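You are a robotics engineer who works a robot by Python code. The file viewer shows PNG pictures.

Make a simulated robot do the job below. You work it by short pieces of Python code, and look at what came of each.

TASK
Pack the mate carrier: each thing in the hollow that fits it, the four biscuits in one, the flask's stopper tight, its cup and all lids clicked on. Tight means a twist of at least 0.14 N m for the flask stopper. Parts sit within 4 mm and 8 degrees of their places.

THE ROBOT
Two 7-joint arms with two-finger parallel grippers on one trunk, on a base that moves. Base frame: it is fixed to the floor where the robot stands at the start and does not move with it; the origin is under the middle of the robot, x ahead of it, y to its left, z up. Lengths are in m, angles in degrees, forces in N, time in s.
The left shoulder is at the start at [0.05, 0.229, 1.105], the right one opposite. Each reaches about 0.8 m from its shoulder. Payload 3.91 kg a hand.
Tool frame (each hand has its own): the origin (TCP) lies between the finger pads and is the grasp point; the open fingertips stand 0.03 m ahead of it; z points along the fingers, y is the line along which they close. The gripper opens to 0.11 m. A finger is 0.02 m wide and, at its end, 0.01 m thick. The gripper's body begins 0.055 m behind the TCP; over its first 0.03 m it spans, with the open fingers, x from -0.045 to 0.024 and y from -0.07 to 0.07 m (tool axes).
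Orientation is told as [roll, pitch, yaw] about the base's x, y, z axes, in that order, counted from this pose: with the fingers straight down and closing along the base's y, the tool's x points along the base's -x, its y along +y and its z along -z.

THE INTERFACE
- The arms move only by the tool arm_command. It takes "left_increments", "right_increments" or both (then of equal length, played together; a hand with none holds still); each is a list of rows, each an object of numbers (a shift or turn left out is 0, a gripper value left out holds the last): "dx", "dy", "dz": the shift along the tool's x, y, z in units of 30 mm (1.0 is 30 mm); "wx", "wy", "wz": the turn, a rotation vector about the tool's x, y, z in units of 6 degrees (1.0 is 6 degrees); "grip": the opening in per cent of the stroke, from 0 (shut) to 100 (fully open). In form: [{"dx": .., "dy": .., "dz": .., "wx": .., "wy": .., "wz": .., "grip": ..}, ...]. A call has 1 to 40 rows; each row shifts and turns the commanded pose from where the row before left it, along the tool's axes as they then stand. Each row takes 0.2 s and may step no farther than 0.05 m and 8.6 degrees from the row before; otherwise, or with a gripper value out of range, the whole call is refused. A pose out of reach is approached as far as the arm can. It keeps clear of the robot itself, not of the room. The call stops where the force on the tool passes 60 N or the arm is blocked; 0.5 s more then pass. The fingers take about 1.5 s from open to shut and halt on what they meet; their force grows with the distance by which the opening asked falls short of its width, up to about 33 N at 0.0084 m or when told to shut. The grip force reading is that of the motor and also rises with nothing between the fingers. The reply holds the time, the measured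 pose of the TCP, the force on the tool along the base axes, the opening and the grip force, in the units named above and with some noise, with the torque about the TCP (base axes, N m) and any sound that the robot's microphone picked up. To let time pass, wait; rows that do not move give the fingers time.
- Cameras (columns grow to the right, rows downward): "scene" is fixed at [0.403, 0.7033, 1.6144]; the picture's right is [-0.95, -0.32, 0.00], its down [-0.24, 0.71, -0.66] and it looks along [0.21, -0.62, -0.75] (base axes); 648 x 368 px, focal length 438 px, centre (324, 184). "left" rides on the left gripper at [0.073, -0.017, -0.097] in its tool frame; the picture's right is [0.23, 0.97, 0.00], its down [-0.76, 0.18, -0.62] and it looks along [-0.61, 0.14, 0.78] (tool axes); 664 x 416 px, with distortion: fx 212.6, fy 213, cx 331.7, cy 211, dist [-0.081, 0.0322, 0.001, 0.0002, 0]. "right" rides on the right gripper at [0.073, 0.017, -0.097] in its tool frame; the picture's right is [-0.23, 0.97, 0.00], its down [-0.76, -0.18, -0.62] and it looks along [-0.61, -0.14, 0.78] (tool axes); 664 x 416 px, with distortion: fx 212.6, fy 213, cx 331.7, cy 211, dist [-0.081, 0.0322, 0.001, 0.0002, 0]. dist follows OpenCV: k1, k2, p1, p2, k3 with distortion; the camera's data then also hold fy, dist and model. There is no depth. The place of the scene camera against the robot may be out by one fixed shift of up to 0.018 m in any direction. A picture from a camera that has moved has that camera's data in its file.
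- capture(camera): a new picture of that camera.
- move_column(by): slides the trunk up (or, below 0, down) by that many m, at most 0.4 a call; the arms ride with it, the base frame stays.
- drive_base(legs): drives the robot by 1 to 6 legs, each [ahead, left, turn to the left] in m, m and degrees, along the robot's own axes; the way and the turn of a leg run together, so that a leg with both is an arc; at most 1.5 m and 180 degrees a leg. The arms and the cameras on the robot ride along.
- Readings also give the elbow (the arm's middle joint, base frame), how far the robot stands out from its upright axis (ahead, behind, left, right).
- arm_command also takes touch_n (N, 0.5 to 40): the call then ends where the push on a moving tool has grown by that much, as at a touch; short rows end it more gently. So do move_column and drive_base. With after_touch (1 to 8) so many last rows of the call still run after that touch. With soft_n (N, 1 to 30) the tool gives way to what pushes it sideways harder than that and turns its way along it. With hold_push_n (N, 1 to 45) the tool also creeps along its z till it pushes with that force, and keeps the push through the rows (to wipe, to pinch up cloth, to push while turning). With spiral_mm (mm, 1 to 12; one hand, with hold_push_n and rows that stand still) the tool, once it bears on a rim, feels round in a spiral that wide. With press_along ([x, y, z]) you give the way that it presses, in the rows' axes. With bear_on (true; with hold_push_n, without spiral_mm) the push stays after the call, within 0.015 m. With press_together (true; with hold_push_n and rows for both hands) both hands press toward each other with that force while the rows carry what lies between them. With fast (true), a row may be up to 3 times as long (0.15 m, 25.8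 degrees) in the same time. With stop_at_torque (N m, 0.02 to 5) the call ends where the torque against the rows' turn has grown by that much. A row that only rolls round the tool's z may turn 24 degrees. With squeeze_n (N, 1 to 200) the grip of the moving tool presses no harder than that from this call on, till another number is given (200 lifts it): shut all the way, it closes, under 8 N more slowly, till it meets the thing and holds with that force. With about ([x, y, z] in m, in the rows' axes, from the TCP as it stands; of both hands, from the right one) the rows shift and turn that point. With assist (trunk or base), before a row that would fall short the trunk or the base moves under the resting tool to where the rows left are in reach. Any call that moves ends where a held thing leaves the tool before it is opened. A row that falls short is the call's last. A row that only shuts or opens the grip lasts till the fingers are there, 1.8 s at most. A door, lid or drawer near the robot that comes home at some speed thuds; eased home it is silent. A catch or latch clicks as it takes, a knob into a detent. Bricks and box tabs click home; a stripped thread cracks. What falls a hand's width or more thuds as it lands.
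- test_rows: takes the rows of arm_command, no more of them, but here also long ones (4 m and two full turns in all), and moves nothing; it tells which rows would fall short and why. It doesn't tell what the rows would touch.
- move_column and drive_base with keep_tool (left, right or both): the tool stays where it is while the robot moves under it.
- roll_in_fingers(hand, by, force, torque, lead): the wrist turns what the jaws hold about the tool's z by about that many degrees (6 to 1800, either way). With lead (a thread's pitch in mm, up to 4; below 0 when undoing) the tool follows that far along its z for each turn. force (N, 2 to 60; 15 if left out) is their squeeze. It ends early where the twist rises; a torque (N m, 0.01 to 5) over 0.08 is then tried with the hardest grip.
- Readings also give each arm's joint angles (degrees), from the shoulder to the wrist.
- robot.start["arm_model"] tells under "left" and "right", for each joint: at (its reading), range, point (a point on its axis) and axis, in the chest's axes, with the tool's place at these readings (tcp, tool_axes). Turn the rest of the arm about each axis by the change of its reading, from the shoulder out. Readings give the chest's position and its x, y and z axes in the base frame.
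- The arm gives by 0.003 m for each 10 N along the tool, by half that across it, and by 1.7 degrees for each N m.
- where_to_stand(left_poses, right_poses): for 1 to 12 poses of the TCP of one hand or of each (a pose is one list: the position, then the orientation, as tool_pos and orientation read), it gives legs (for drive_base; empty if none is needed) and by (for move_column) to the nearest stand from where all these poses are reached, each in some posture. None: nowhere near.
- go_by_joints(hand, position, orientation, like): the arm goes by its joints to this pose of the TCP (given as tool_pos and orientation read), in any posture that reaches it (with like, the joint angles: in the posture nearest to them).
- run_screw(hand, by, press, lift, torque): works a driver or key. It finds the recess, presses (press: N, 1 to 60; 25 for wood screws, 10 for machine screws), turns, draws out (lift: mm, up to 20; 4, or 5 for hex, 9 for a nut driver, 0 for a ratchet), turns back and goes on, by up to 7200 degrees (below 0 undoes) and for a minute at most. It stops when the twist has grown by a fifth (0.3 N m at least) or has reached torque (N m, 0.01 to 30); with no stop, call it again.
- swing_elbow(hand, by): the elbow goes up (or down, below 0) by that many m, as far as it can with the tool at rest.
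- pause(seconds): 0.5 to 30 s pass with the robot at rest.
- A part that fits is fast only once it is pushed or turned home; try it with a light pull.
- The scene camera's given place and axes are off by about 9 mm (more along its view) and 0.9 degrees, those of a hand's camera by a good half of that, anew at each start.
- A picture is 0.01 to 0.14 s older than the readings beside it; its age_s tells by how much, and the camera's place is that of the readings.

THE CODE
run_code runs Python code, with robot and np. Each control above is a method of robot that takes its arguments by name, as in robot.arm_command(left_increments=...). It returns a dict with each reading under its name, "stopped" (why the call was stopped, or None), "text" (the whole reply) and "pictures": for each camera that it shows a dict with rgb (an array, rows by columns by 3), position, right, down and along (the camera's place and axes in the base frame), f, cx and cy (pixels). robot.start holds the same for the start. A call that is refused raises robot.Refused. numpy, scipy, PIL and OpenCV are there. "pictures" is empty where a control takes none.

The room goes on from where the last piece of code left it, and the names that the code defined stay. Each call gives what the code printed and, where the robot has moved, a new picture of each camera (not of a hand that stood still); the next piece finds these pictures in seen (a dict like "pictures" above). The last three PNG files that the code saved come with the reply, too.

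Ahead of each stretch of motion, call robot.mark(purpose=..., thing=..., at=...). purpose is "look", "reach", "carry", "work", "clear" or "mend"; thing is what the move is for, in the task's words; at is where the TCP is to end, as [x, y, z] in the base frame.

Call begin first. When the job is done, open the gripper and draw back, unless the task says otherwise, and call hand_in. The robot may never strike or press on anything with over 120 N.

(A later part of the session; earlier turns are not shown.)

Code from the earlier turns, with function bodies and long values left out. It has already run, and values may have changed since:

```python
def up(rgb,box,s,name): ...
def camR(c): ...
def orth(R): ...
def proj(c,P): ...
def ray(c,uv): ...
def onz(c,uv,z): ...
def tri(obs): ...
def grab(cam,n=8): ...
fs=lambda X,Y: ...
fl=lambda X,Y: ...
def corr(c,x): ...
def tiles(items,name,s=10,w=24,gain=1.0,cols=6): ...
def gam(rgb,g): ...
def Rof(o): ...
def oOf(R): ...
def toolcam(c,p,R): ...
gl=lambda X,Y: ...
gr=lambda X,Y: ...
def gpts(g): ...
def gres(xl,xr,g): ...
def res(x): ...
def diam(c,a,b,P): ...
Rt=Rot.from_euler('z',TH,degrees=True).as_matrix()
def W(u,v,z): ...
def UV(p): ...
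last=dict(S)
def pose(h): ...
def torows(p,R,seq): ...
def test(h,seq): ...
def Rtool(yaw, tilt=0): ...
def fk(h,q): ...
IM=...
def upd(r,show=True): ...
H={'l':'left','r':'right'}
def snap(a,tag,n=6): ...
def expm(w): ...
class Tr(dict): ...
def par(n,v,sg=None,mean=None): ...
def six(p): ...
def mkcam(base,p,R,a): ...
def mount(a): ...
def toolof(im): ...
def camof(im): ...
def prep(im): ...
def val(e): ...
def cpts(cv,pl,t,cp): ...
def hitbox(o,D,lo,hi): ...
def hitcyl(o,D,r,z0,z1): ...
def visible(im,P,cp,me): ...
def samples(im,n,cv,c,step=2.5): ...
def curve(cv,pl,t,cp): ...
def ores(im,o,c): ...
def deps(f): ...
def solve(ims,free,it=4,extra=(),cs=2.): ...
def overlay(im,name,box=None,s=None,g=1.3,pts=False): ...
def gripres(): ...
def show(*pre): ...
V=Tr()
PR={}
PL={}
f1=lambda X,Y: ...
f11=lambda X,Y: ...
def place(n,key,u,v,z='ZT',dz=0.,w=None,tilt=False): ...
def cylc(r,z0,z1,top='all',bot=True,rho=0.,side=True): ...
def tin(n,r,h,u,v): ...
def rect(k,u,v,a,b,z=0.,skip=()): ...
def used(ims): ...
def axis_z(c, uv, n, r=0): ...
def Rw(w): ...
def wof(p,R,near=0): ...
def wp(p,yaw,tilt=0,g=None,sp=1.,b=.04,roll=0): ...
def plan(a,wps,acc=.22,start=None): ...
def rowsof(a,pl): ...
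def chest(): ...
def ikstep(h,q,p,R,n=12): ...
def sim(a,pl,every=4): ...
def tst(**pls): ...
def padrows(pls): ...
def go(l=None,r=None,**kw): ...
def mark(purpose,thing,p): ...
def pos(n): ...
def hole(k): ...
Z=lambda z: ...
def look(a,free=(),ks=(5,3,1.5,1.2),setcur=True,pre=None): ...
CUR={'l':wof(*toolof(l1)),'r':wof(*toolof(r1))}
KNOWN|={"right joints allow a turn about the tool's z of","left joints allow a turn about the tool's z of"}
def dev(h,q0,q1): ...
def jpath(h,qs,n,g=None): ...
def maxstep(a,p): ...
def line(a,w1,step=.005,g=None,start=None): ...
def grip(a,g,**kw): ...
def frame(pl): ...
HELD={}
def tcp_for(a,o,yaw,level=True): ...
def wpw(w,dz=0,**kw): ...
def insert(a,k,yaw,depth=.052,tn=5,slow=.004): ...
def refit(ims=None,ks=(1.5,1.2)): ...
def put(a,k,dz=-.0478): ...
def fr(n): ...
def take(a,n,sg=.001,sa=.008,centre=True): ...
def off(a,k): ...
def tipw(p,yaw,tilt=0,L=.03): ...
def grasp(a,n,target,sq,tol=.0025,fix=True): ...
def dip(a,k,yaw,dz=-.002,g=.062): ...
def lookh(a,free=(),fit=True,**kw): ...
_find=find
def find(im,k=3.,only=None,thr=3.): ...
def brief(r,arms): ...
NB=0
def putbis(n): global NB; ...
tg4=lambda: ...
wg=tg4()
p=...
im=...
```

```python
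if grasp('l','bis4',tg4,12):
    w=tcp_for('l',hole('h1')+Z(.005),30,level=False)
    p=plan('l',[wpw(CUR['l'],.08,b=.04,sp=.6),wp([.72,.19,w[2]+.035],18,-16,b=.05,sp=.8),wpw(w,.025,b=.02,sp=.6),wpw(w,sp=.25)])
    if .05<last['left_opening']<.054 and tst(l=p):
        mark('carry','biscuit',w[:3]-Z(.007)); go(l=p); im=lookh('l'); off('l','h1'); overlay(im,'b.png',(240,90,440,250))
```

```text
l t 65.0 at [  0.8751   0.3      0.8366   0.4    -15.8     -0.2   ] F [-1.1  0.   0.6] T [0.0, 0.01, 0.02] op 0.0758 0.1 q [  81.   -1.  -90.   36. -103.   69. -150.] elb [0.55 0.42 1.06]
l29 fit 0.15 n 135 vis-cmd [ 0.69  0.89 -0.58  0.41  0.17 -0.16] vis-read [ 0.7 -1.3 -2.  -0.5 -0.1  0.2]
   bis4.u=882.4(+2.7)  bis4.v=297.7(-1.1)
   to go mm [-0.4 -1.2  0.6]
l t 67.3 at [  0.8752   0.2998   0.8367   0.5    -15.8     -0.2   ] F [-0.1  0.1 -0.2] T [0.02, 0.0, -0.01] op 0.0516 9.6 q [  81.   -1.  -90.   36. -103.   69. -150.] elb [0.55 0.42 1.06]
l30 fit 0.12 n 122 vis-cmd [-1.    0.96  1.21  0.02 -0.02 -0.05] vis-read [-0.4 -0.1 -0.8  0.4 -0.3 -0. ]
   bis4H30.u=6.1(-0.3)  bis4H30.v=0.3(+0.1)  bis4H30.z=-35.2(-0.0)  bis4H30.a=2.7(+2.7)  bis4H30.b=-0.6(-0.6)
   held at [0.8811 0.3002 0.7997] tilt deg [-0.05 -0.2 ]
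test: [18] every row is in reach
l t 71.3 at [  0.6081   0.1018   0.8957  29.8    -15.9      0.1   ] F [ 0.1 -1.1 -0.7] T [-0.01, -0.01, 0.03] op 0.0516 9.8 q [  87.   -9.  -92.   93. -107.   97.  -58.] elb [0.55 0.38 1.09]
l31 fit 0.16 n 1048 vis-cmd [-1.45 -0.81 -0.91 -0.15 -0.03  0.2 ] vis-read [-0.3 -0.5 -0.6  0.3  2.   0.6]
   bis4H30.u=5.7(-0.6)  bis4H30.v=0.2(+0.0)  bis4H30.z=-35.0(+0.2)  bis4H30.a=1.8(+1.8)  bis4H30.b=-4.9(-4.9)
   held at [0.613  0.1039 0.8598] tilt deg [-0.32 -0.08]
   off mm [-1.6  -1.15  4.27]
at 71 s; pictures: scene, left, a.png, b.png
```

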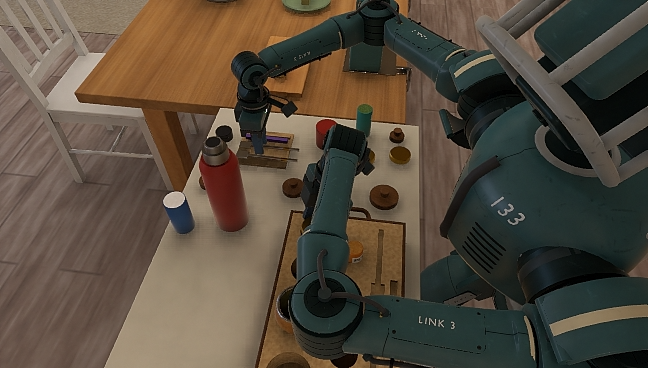

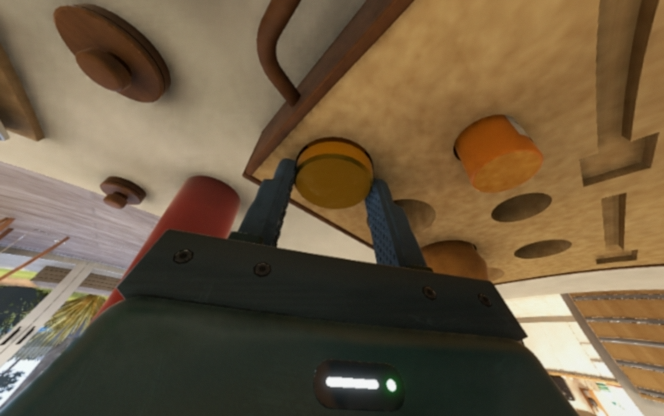

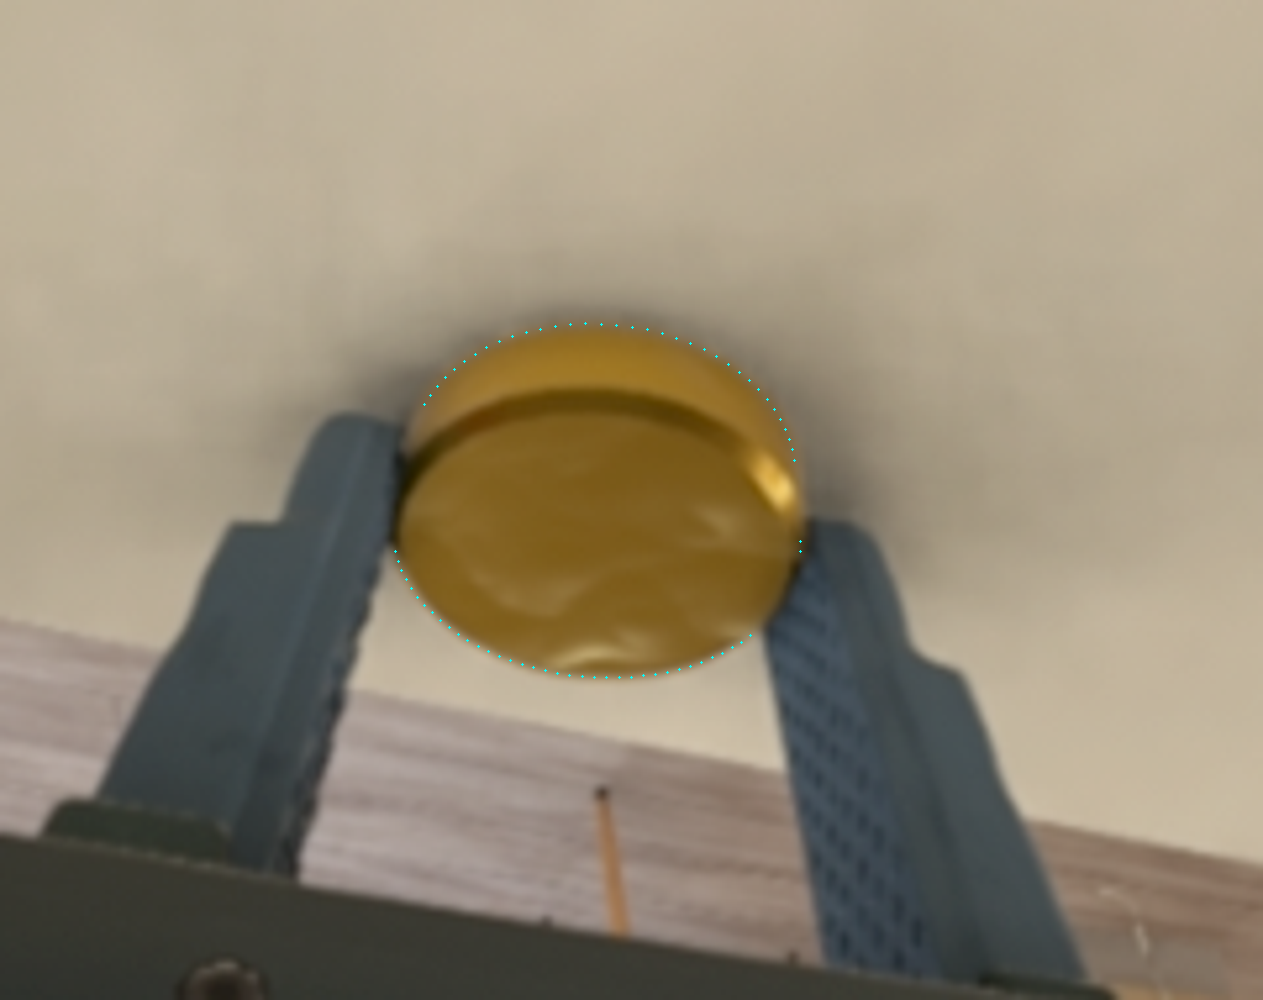

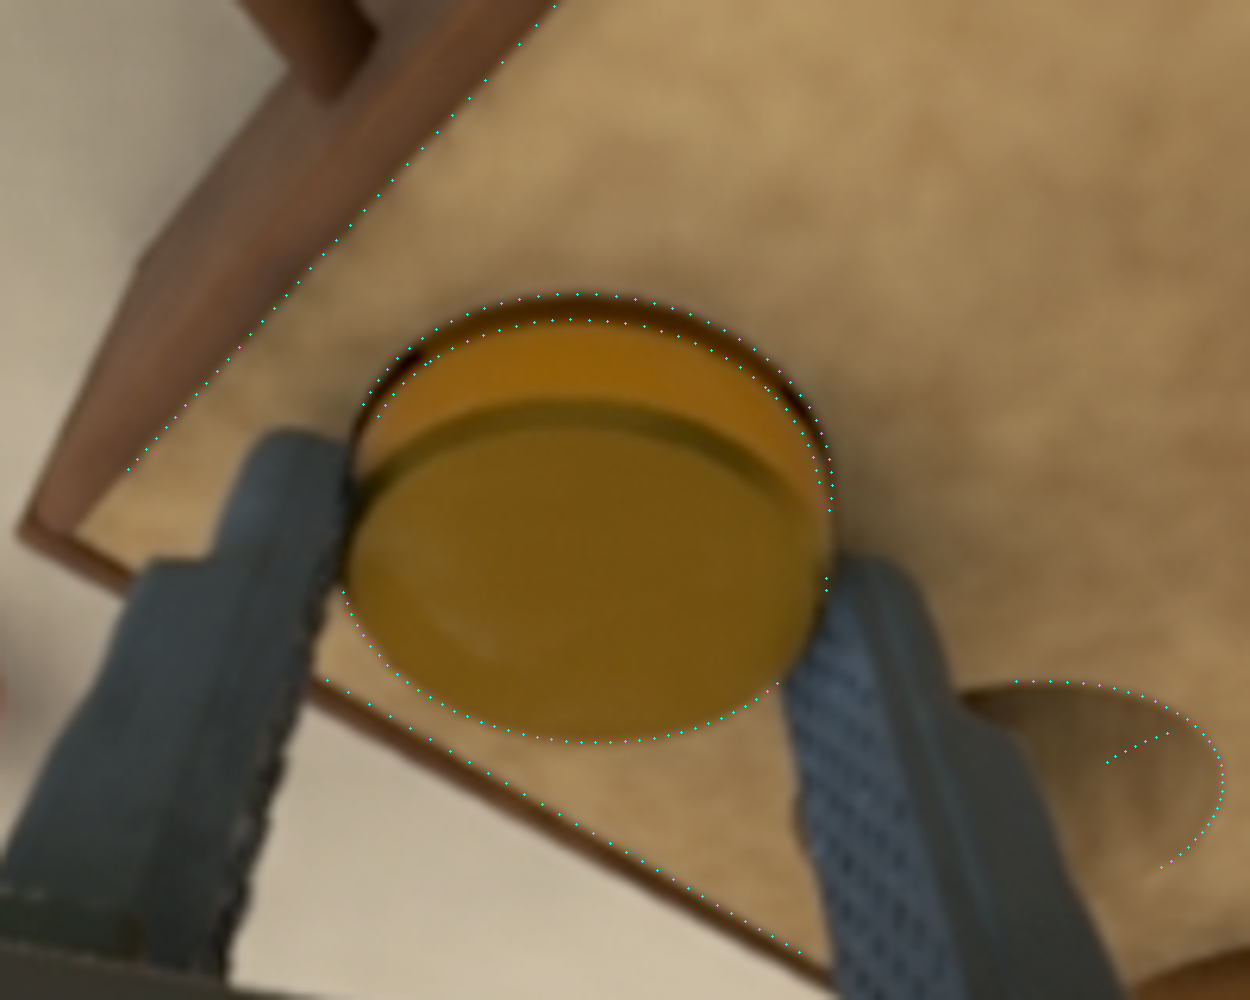

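```python
def dip(a,k,yaw,dz=-.001,g=.060):
    n=HELD[a][0]
    p=line(a,tcp_for(a,hole(k)+Z(.002),yaw,level=False),.0025); p+=line(a,tcp_for(a,hole(k)+Z(dz),yaw,level=False),.0015,start=p[-1][0])
    r=go(**{a:p},touch_n=3); im=lookh(a,fit=False); d=off(a,k); overlay(im,'a.png',(240,90,440,250))
    if np.linalg.norm(d[:2])>.0011 or d[2]>.0005: print('NOT RELEASED'); return False
    mark('clear','biscuit',CUR[a]); grip(a,g); HELD.pop(a); im=look(a); putbis(n); overlay(im,'b.png',(240,90,440,250),g=2); return True
ok=dip('l','h1',30)
```

```text
l t 72.5 at [  0.609    0.1033   0.8908  29.8    -15.9      0.1   ] F [ 0.3  0.3 -0.1] T [-0.02, 0.02, -0.01] op 0.0516 9.7 q [  86.   -9.  -93.   93. -107.   96.  -59.] elb [0.55 0.38 1.09]
l32 fit 0.16 n 944 vis-cmd [-0.9   0.16  0.62 -0.21 -0.02  0.19] vis-read [-0.1 -0.4 -0.7  0.   0.2 -0.4]
   held at [0.6138 0.1051 0.8551] tilt deg [-0.3  -0.09]
   off mm [-0.82  0.05 -0.38]
l t 73.1 at [  0.6099   0.1029   0.8913  30.3    -15.8     -0.    ] F [-0.1  0.1 -0.3] T [0.02, -0.02, 0.01] op 0.0595 0.1 q [  86.   -9.  -93.   92. -107.   96.  -58.] elb [0.55 0.38 1.09]
l33 fit 0.17 n 987 vis-cmd [ 1.07  0.17 -0.03  0.52 -0.02  0.  ] vis-read [-0.6 -0.8 -1.5 -0.3  0.2  0. ]
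bis4C.dz=-33.9(0.7)  bis4C.u=615.2(0.6)  bis4C.v=105.9(0.5)
at 73 s; pictures: scene, left, a.png, b.png
```

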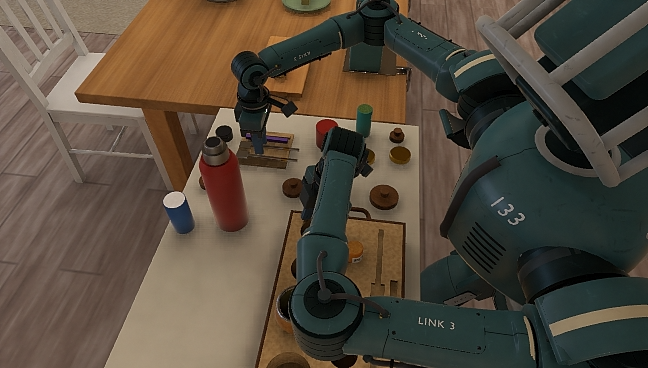

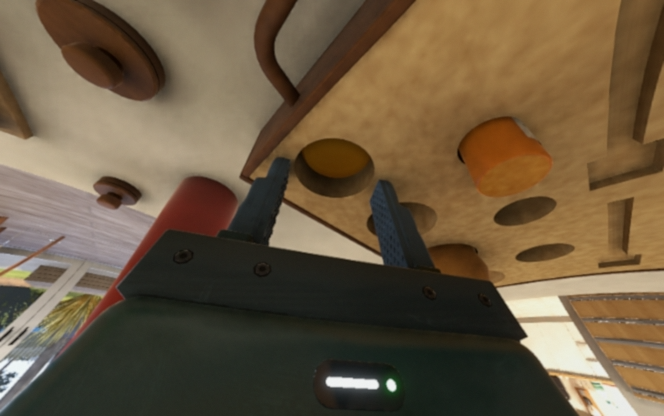

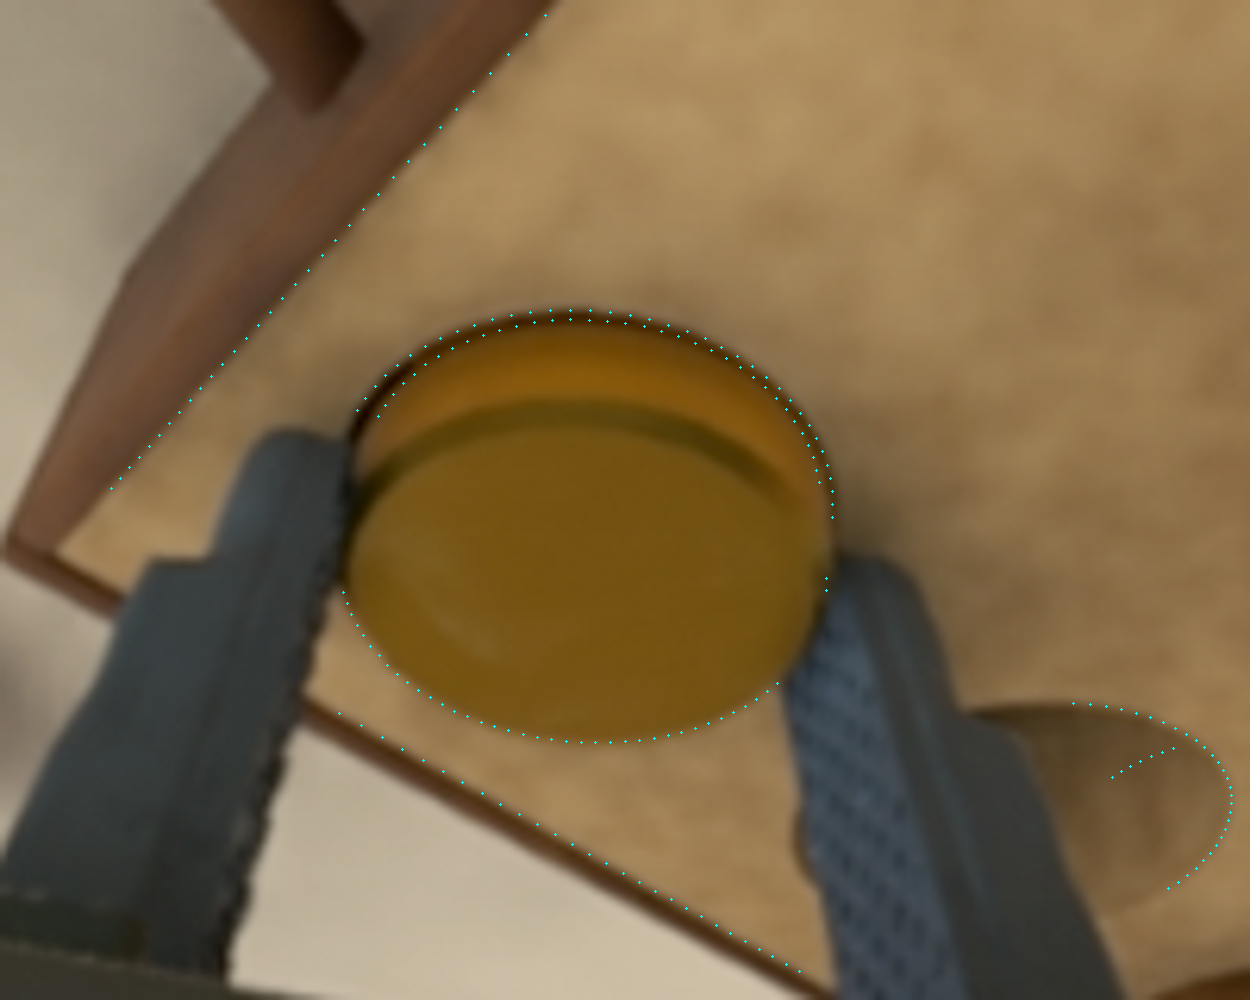

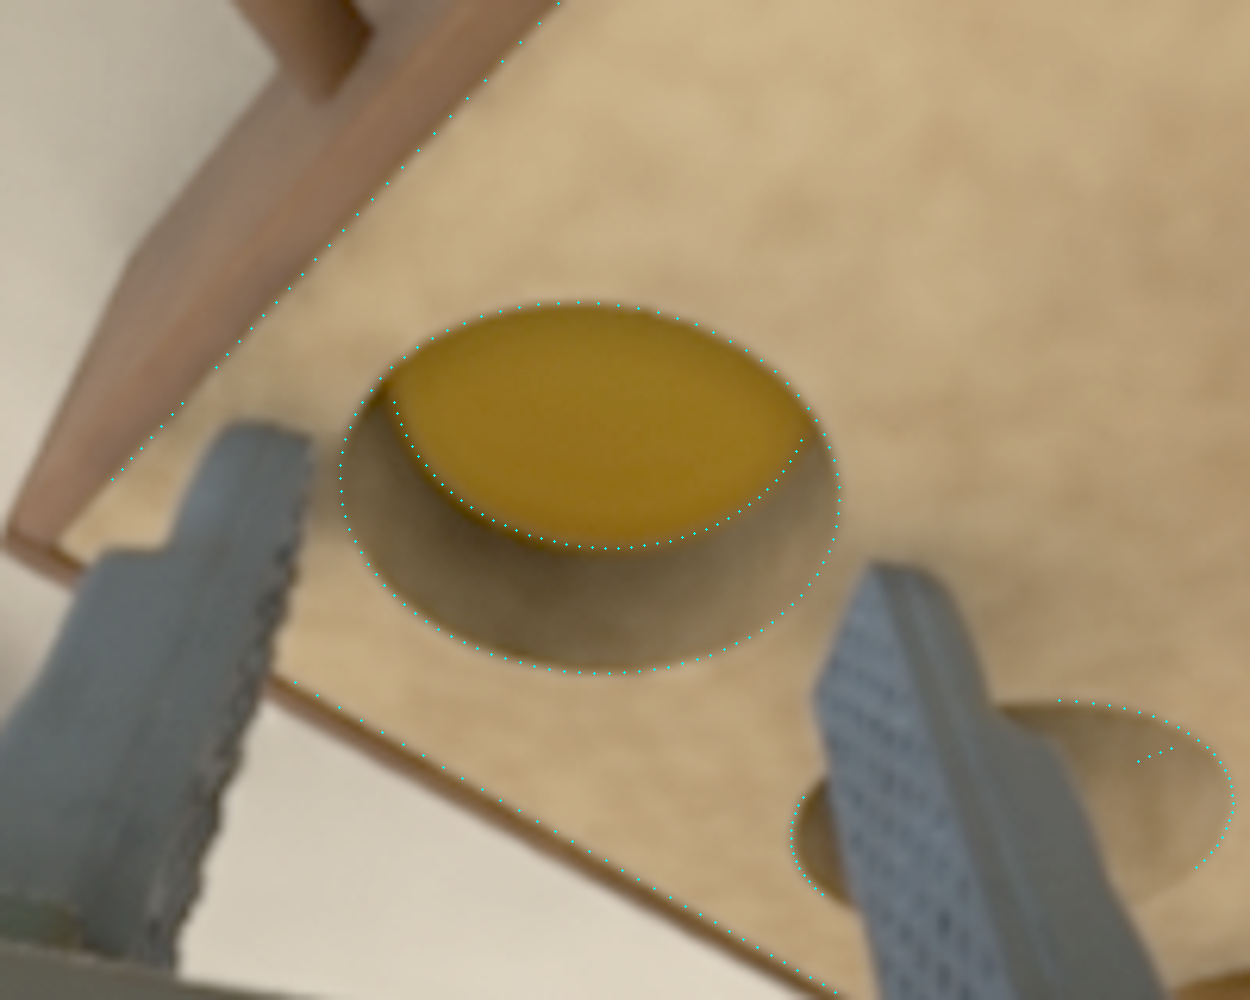

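```python
refit(); show('flask','Z')
FY,FT=105,84
tgF=lambda L=.008:tipw(pos('flask')+Z(.155),FY,FT,L)
wpre=tgF(.115); print(wpre,tgF())
pL=plan('l',[wpw(CUR['l'],.06,b=.025,sp=.5),wp([.66,.16,1.0],70,25,g=.11,b=.04),wpw(wpre,.012,g=.11,b=.02,sp=.8),wpw(tgF(.075),sp=.3)])
sim('l',pL); tst(l=pL+line('l',tgF(),.01,start=pL[-1][0]))
T={im['tag']:im for im in IM}
up(gam(T['r5']['c']['rgb'],1.3),(180,15,400,250),5,'a.png');up(gam(T['l12']['c']['rgb'],1.5),(0,100,110,230),8,'b.png');up(gam(T['l24']['c']['rgb'],1.6),(0,130,190,260),7,'c.png')
```

```text
l shift [ 0.23  0.24  0.35 -0.   -0.   -0.01]
r shift [ 0.09 -0.02  0.02 -0.03  0.04 -0.03]
refit 0.12041001828163449
flask.r=36.3(0.0)  flask.h1=166.4(6.4)  flask.r2=23.9(0.1)  flask.h2=199.1(0.2)  flask.h3=222.7(0.3)  flask.r3=16.0(0.2)  flask.h4=235.3(0.3)  flask.u=804.8(0.4)  flask.v=57.6(0.3)  flask.r4=13.5(0.2)
ZT=799.6(0.9)  ZC=856.7(0.9)
[  0.7752   0.1681   0.9666 105.      84.       0.    ] [  0.8028   0.0653   0.9554 105.      84.       0.    ]
l 3 [  0.614   0.107   0.949  33.433 -12.662   0.013] q [  90.   -8.  -85.   91. -100.  101.  -59.] elbow [0.55 0.38 1.11] err 0.000
l 7 [ 0.638  0.135  0.978 52.472  6.947  0.006] q [ 86.  -0. -75.  85. -89. 101. -52.] elbow [0.55 0.43 1.09] err 0.000
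l 11 [ 0.67   0.157  0.994 71.299 29.089  0.001] q [ 79.   9. -65.  83. -83.  91. -45.] elbow [0.54 0.48 1.05] err 0.000
l 15 [ 0.709  0.163  0.991 84.797 49.943  0.   ] q [ 69.  14. -57.  82. -81.  77. -45.] elbow [0.52 0.5  1.01] err 0.000
l 19 [ 0.75   0.166  0.983 97.447 71.267  0.   ] q [ 56.  15. -48.  81. -78.  60. -51.] elbow [0.49 0.5  0.95] err 0.000
l 23 [  0.778   0.156   0.974 104.802  83.666   0.   ] q [ 49.  10. -43.  77. -76.  50. -60.] elbow [0.47 0.48 0.91] err 0.000
l 26 [  0.786   0.13    0.962 105.     84.      0.   ] q [ 49.   6. -44.  73. -77.  48. -62.] elbow [0.48 0.46 0.91] err 0.000
test: [34] every row is in reach
at 73 s; pictures: scene, a.png, b.png, c.png
```

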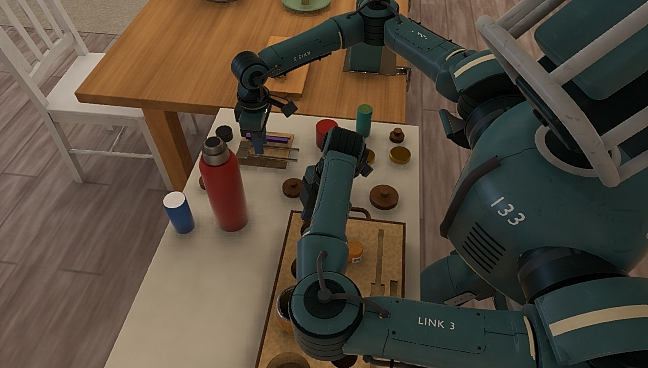

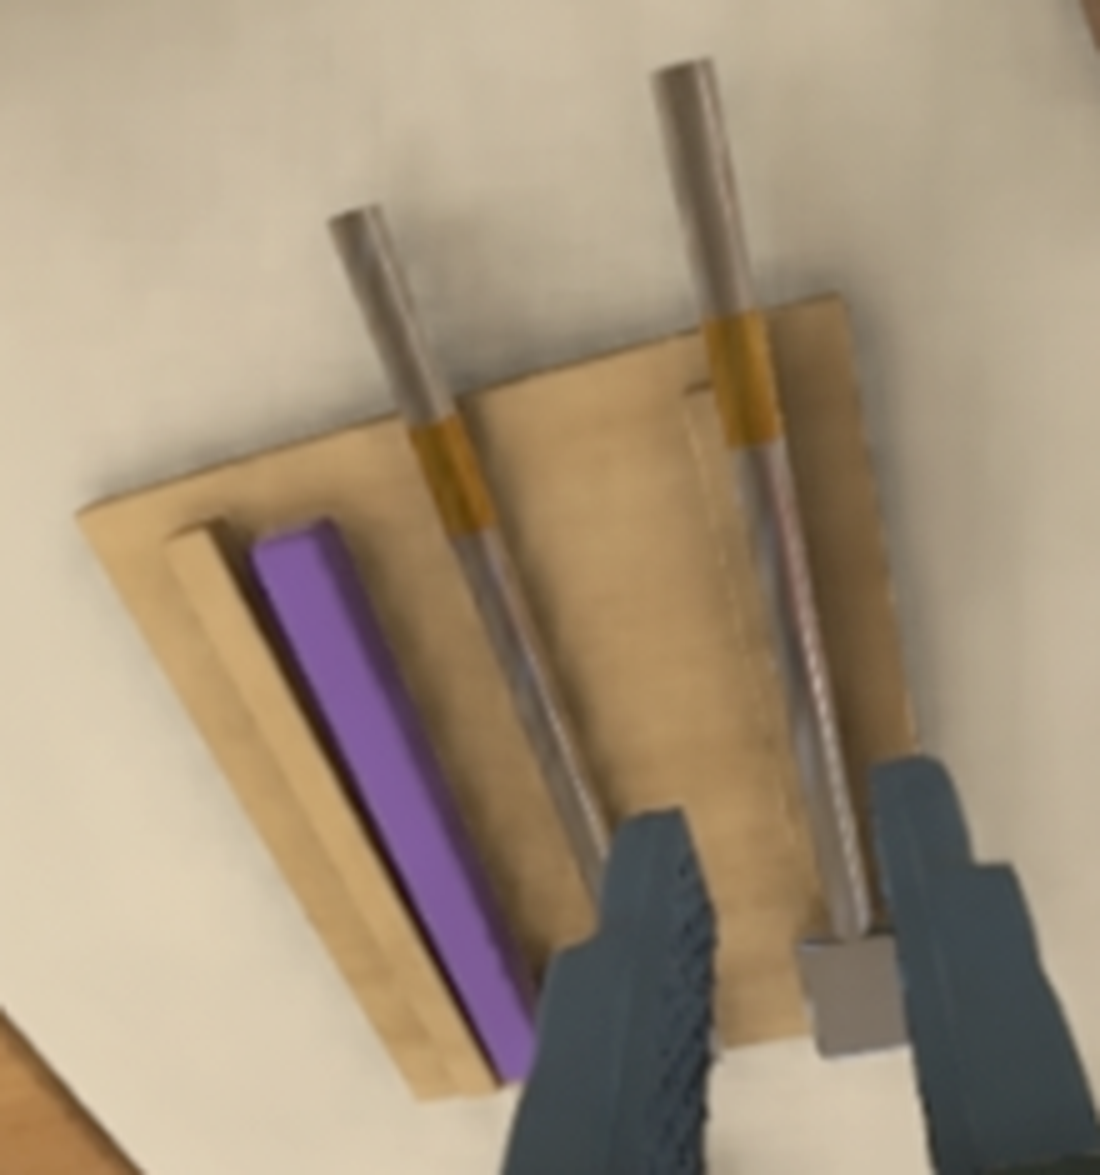

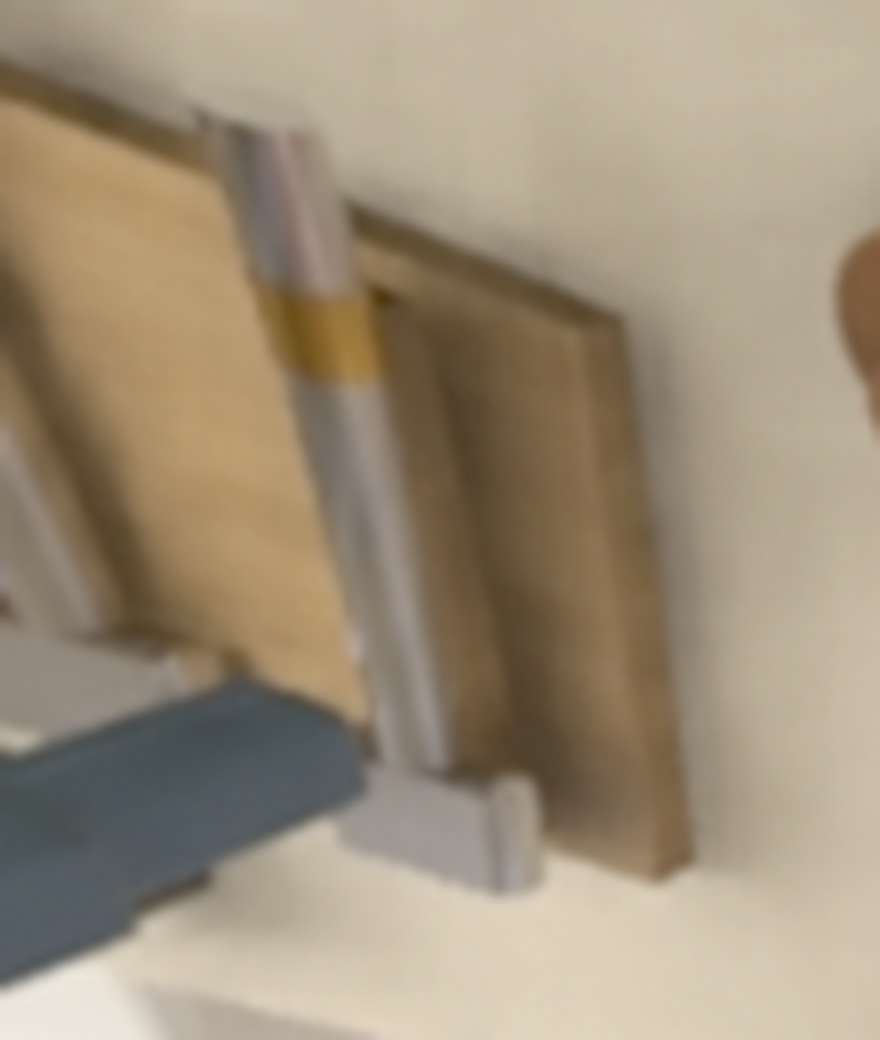

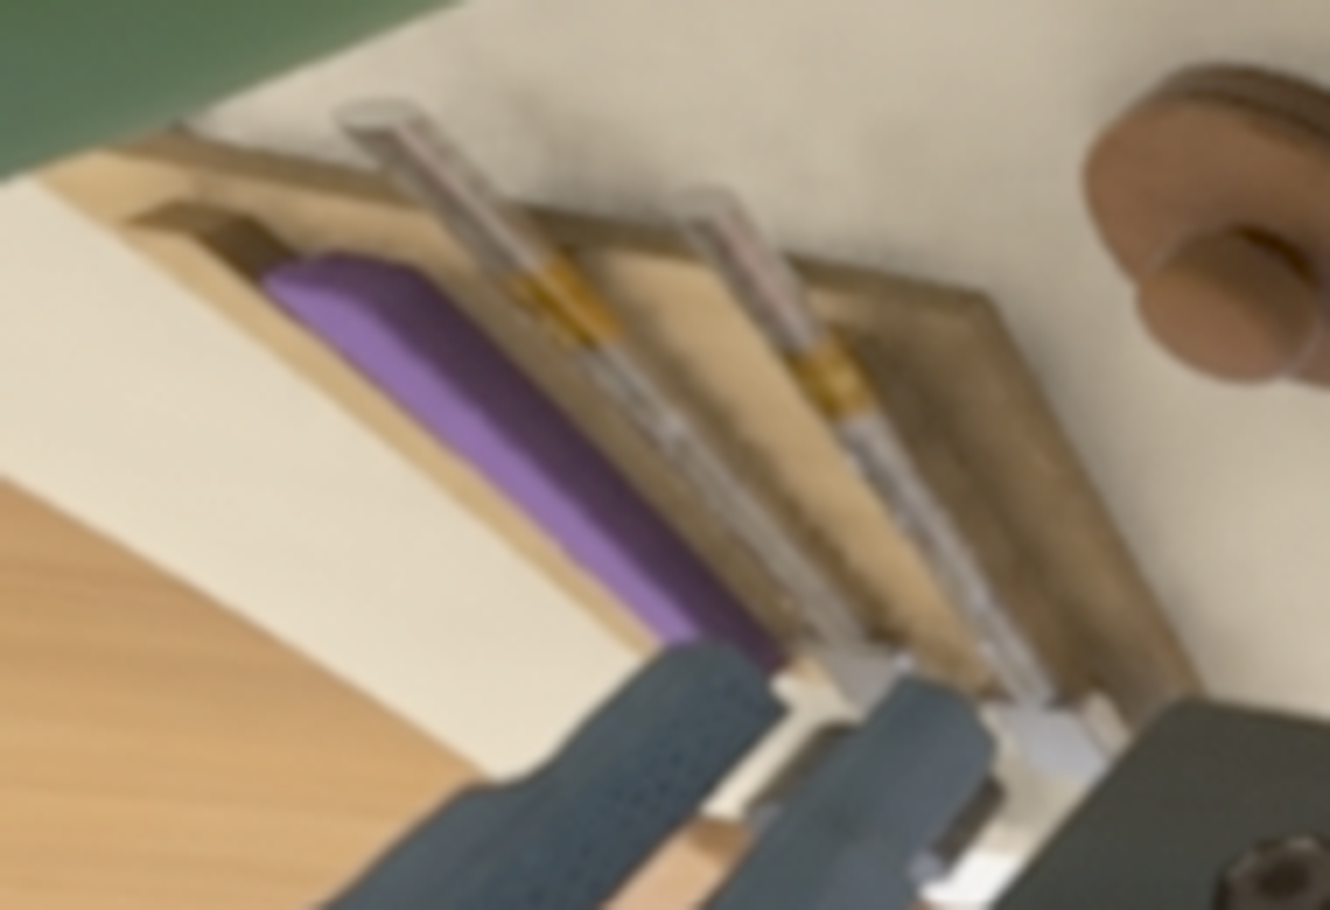

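```python
c5,c12,c24,c1,c0=[camof(T[k]) for k in ('r5','l12','l24','r1','s0')]
a5=lambda X,Y:(c5,np.array([180+X/5,15+Y/5])); a12=lambda X,Y:(c12,np.array([X/8,100+Y/8])); a24=lambda X,Y:(c24,np.array([X/7,130+Y/7])); a1=lambda X,Y:(c1,f1(X,Y)); a0=lambda X,Y:(c0,f11(X,Y))
for k,ob in dict(s1tip=[a5(682,66),a24(705,212),a1(605,621),a0(1178,552)],s2tip=[a5(355,212),a24(378,118),a1(522,629),a0(1202,436)],
 s1band=[a5(743,380),a24(833,380),a12(322,338)],s2band=[a5(452,475),a24(566,303)],
 s1headTL=[a5(800,943),a24(997,706)],s1headend=[a5(822,1058),a12(343,843)],
 brTL=[a5(250,546),a24(260,281),a1(487,712)],brTR=[a5(318,528),a24(343,284)],brend=[a5(502,1084),a1(590,911),a0(612,264)],
 railT=[a5(167,540),a24(123,222)],railT2=[a5(207,528),a24(200,237)],railB=[a5(222,517),a24(243,207)],boardT=[a5(76,516),a24(28,175)],boardT2=[a5(838,297),a24(968,310),a12(582,326)]).items():
    P,e=tri(ob); print(k,P[:2],round(P[2]-V['ZT'],4),e)
pa=plan('l',[wpw(CUR['l'],.06,b=.025,sp=.5),wp([.66,.16,1.0],70,25,g=.11,b=.04),wp([.74,.175,.995],95,65,g=.11)])
if tst(l=pa): mark('reach','flask',tgF()); go(l=pa); im=look('l'); overlay(im,'a.png'); print(last['right_joint angles'])
```

```text
s1tip [ 0.6886 -0.1183] 0.0209 [array([0.7, 1.5]), array([-1.,  0.]), array([-0., -0.]), array([0.2, 0.2])]
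s2tip [ 0.6915 -0.1631] 0.0123 [array([0.6, 0.4]), array([-0.5, -0.1]), array([-0.3,  0.1]), array([0.1, 0.2])]
s1band [ 0.7218 -0.1188] 0.0201 [array([1.4, 1.1]), array([-1. , -0.1]), array([ 0.3, -0.6])]
s2band [ 0.7247 -0.1634] 0.0114 [array([1. , 0.6]), array([-1. , -0.5])]
s1headTL [ 0.8123 -0.1302] 0.0217 [array([1.3, 1.1]), array([-0.7, -0.9])]
s1headend [ 0.8385 -0.1329] 0.0217 [array([-0.3, -0.4]), array([0.1, 0.3])]
brTL [ 0.7249 -0.1941] 0.0178 [array([ 0.6, -0.2]), array([-0.6, -0.4]), array([-0.1,  0.2])]
brTR [ 0.7248 -0.1849] 0.0163 [array([-1. , -0.5]), array([1.2, 0.4])]
brend [ 0.8381 -0.2014] 0.0133 [array([-0.4, -0.4]), array([0.6, 0.1]), array([ 0.1, -0.4])]
railT [ 0.7216 -0.2082] 0.0142 [array([0.2, 0.1]), array([-0.4, -0.1])]
railT2 [ 0.7217 -0.2012] 0.0142 [array([0.6, 0.3]), array([-0.8, -0.3])]
railB [ 0.7217 -0.2023] 0.007 [array([0.2, 0.1]), array([-0.2, -0.1])]
boardT [ 0.7168 -0.2188] 0.0121 [array([4.1, 1.5]), array([-6.8, -1.7])]
boardT2 [ 0.7161 -0.1049] 0.0051 [array([0.3, 0.3]), array([-0.4,  0.1]), array([ 0.3, -0.2])]
test: [21] every row is in reach
l t 77.7 at [ 0.7393  0.1749  0.9957 95.     64.8    -0.1   ] F [0.5 0.1 0.1] T [0.03, 0.03, -0.01] op 0.11 0.1 q [ 64.  19. -56.  83. -74.  61. -48.] elb [0.5  0.52 0.99]
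l34 fit 0.23 n 709 vis-cmd [ 2.6   0.89  0.52  0.08 -0.21 -0.43] vis-read [ 2.4  1.1  0.3 -1.6  2.9 -0.9]
[88.4, 62.3, -96.0, 89.7, -90.6, 82.6, -143.0]
at 78 s; pictures: scene, left, a.png
```

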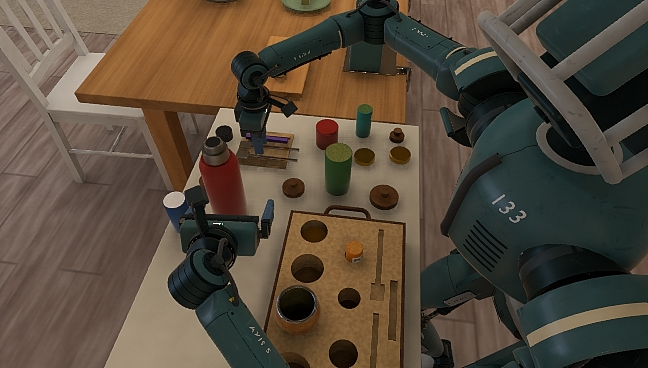

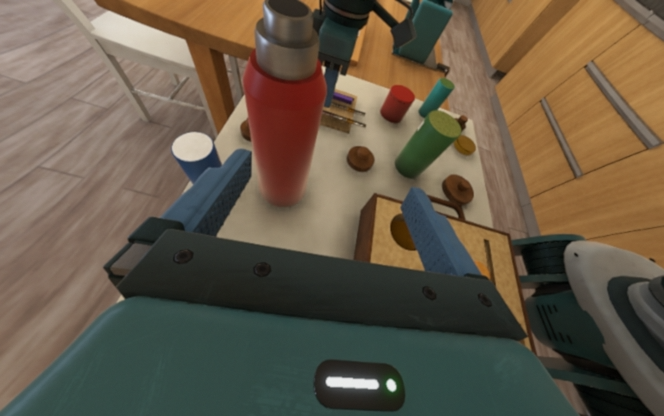

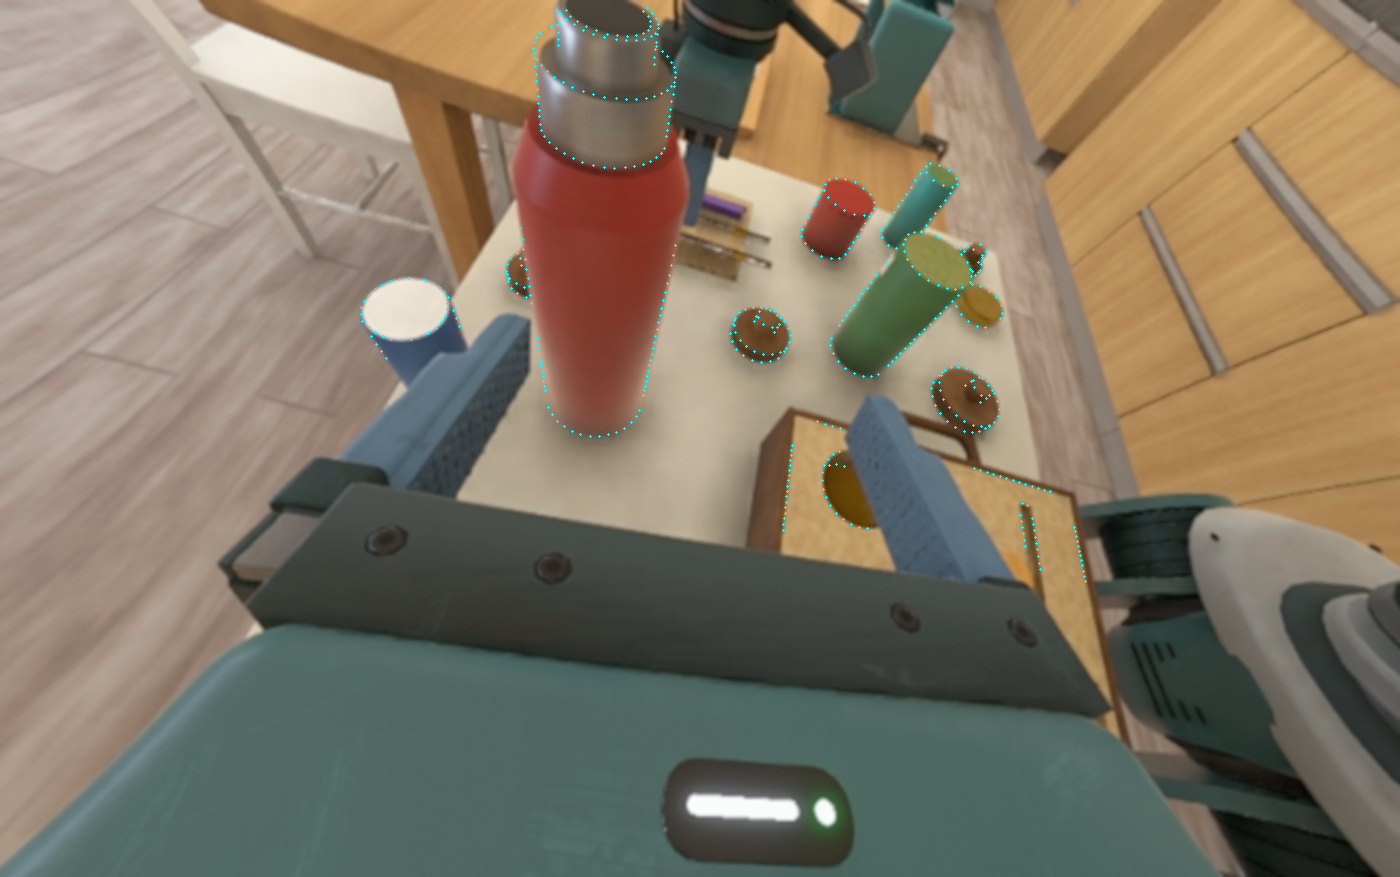

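```python
refit(); show('flask','Z','l.')
r=upd(robot.swing_elbow(hand='left',by=0.12),False); brief(r,'l')
pL=plan('l',[wpw(tgF(.112),.008,b=.015,sp=.8),wpw(tgF(.066),sp=.3)])
sim('l',pL)
if tst(l=pL): go(l=pL); im=look('l'); overlay(im,'a.png')
```

```text
l shift [-0.44 -0.34  0.15 -0.07  0.    0.12]
r shift [ 0.1  -0.01  0.01  0.02  0.    0.01]
refit 0.12341161335580911
flask.r=36.4(0.0)  flask.h1=170.1(5.9)  flask.r2=24.0(0.1)  flask.h2=199.0(0.2)  flask.h3=222.4(0.2)  flask.r3=15.9(0.1)  flask.h4=235.2(0.2)  flask.u=804.5(0.4)  flask.v=57.6(0.3)  flask.r4=13.3(0.1)
ZT=800.1(0.7)  ZC=857.2(0.7)
l.cx=-123.8(47.2)  l.cy=267.1(74.5)  l.f=1.1(0.2)  l.m0=-1.0(0.2)  l.m1=0.4(0.4)  l.m2=-1.5(0.6)  l.m3=-2.7(0.4)  l.m4=2.7(0.5)  l.m5=-11.0(0.5)
l t 79.3 at [ 0.7392  0.1755  0.9956 95.     64.8    -0.1   ] F [ 0.2 -0.6 -0.1] T [0.0, 0.02, -0.03] op 0.11 0.0 q [ 90.  25. -96.  83. -32.  41. -68.] elb [0.51 0.55 1.11]
l 3 [  0.761   0.17    0.984 100.648  75.632  -0.138] q [ 80.  25. -88.  81. -28.  34. -76.] elbow [0.51 0.55 1.06] err 0.000
l 7 [  0.781   0.146   0.969 105.     84.      0.   ] q [ 70.  20. -81.  76. -26.  30. -85.] elbow [0.51 0.53 1.01] err 0.000
l 10 [  0.788   0.121   0.962 105.     84.      0.   ] q [ 70.  15. -81.  72. -26.  29. -86.] elbow [0.52 0.5  1.01] err 0.000
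test: [11] every row is in reach
l t 82.0 at [  0.7841   0.12     0.9609 104.2     83.9      0.9   ] F [ 1.  -0.3  0.2] T [0.02, -0.03, -0.01] op 0.11 0.1 q [ 69.  16. -81.  73. -27.  28. -86.] elb [0.52 0.5  1.01]
l35 fit 0.23 n 532 vis-cmd [-0.76 -0.28 -0.69 -0.74 -0.17  0.88] vis-read [2.2 0.9 0.2 1.  0.1 1.3]
at 82 s; pictures: scene, left, a.png
```

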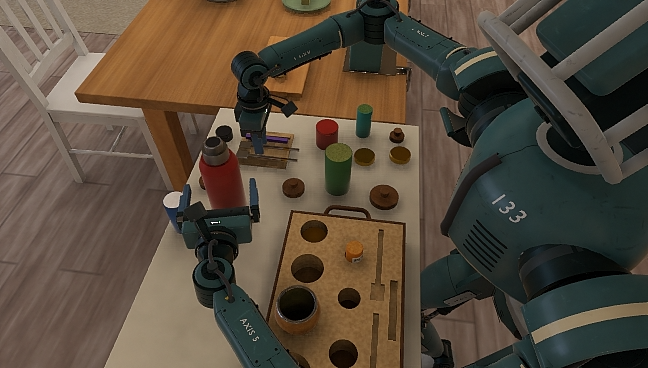

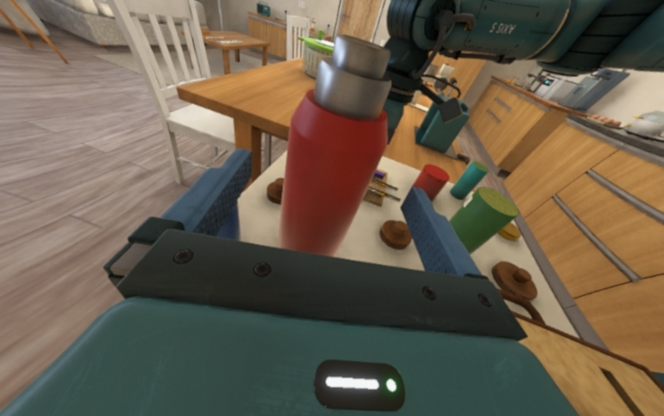

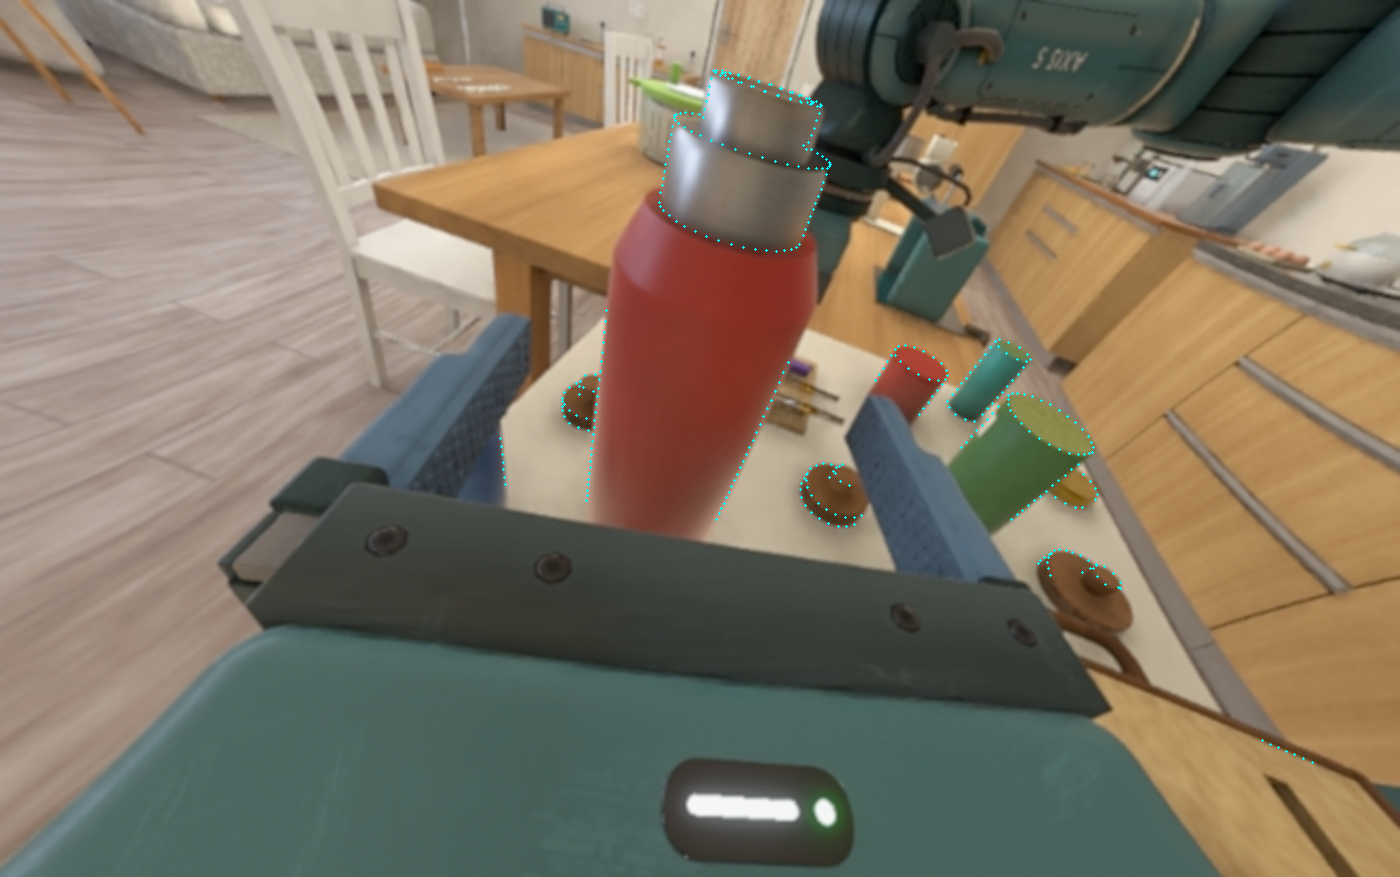

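```python
r=go(l=line('l',tgF()),touch_n=4); im=look('l'); d=tgF()[:3]-CUR['l'][:3]; print(d*1e3,Rw(CUR['l']).T@d*1e3); overlay(im,'a.png')
if not r['stopped'] and abs(Rw(CUR['l'])[:,1]@d)<.0015:
    grip('l',0,squeeze_n=200)
    o=pos('flask'); place('flask','flask2',o[0],o[1],tilt=True); PR['flask2.u']=(o[0],.001); PR['flask2.v']=(o[1],.001)
    im=look('l',free=['flask2.'+k for k in 'uvab']); overlay(im,'b.png')
```

```text
l t 84.9 at [  0.8019   0.0643   0.9572 104.7     84.3      0.4   ] F [-0.2 -0.5 -0.2] T [0.01, 0.01, 0.01] op 0.11 0.0 q [ 69.   5. -80.  62. -27.  29. -87.] elb [0.53 0.45 1.  ]
l36 fit 0.30 n 466 vis-cmd [ 0.65 -0.01  1.22 -0.04  0.26  0.11] vis-read [ 1.1  0.4  0.1  0.5  0.9 -0.1]
[-0.6457  0.0124 -1.2183] [-1.2301  0.6205 -0.0571]
l t 86.2 at [  0.8024   0.0643   0.9573 106.6     84.3     -1.5   ] F [-0.3  0.1  0.3] T [0.06, -0.08, 0.03] op 0.0734 33.1 q [ 69.   5. -80.  61. -27.  29. -87.] elb [0.53 0.45 1.  ]
l37 fit 0.27 n 421 vis-cmd [-0.02  0.26 -0.08  1.67  0.03 -1.66] vis-read [ 0.5  1.1 -0.2  0.7  0.5  1.1]
   flask2.u=806.0(+1.5)  flask2.v=58.5(+0.8)  flask2.a=-4.2(-4.2)  flask2.b=-6.6(-6.6)
at 86 s; pictures: scene, left, a.png, b.png
```

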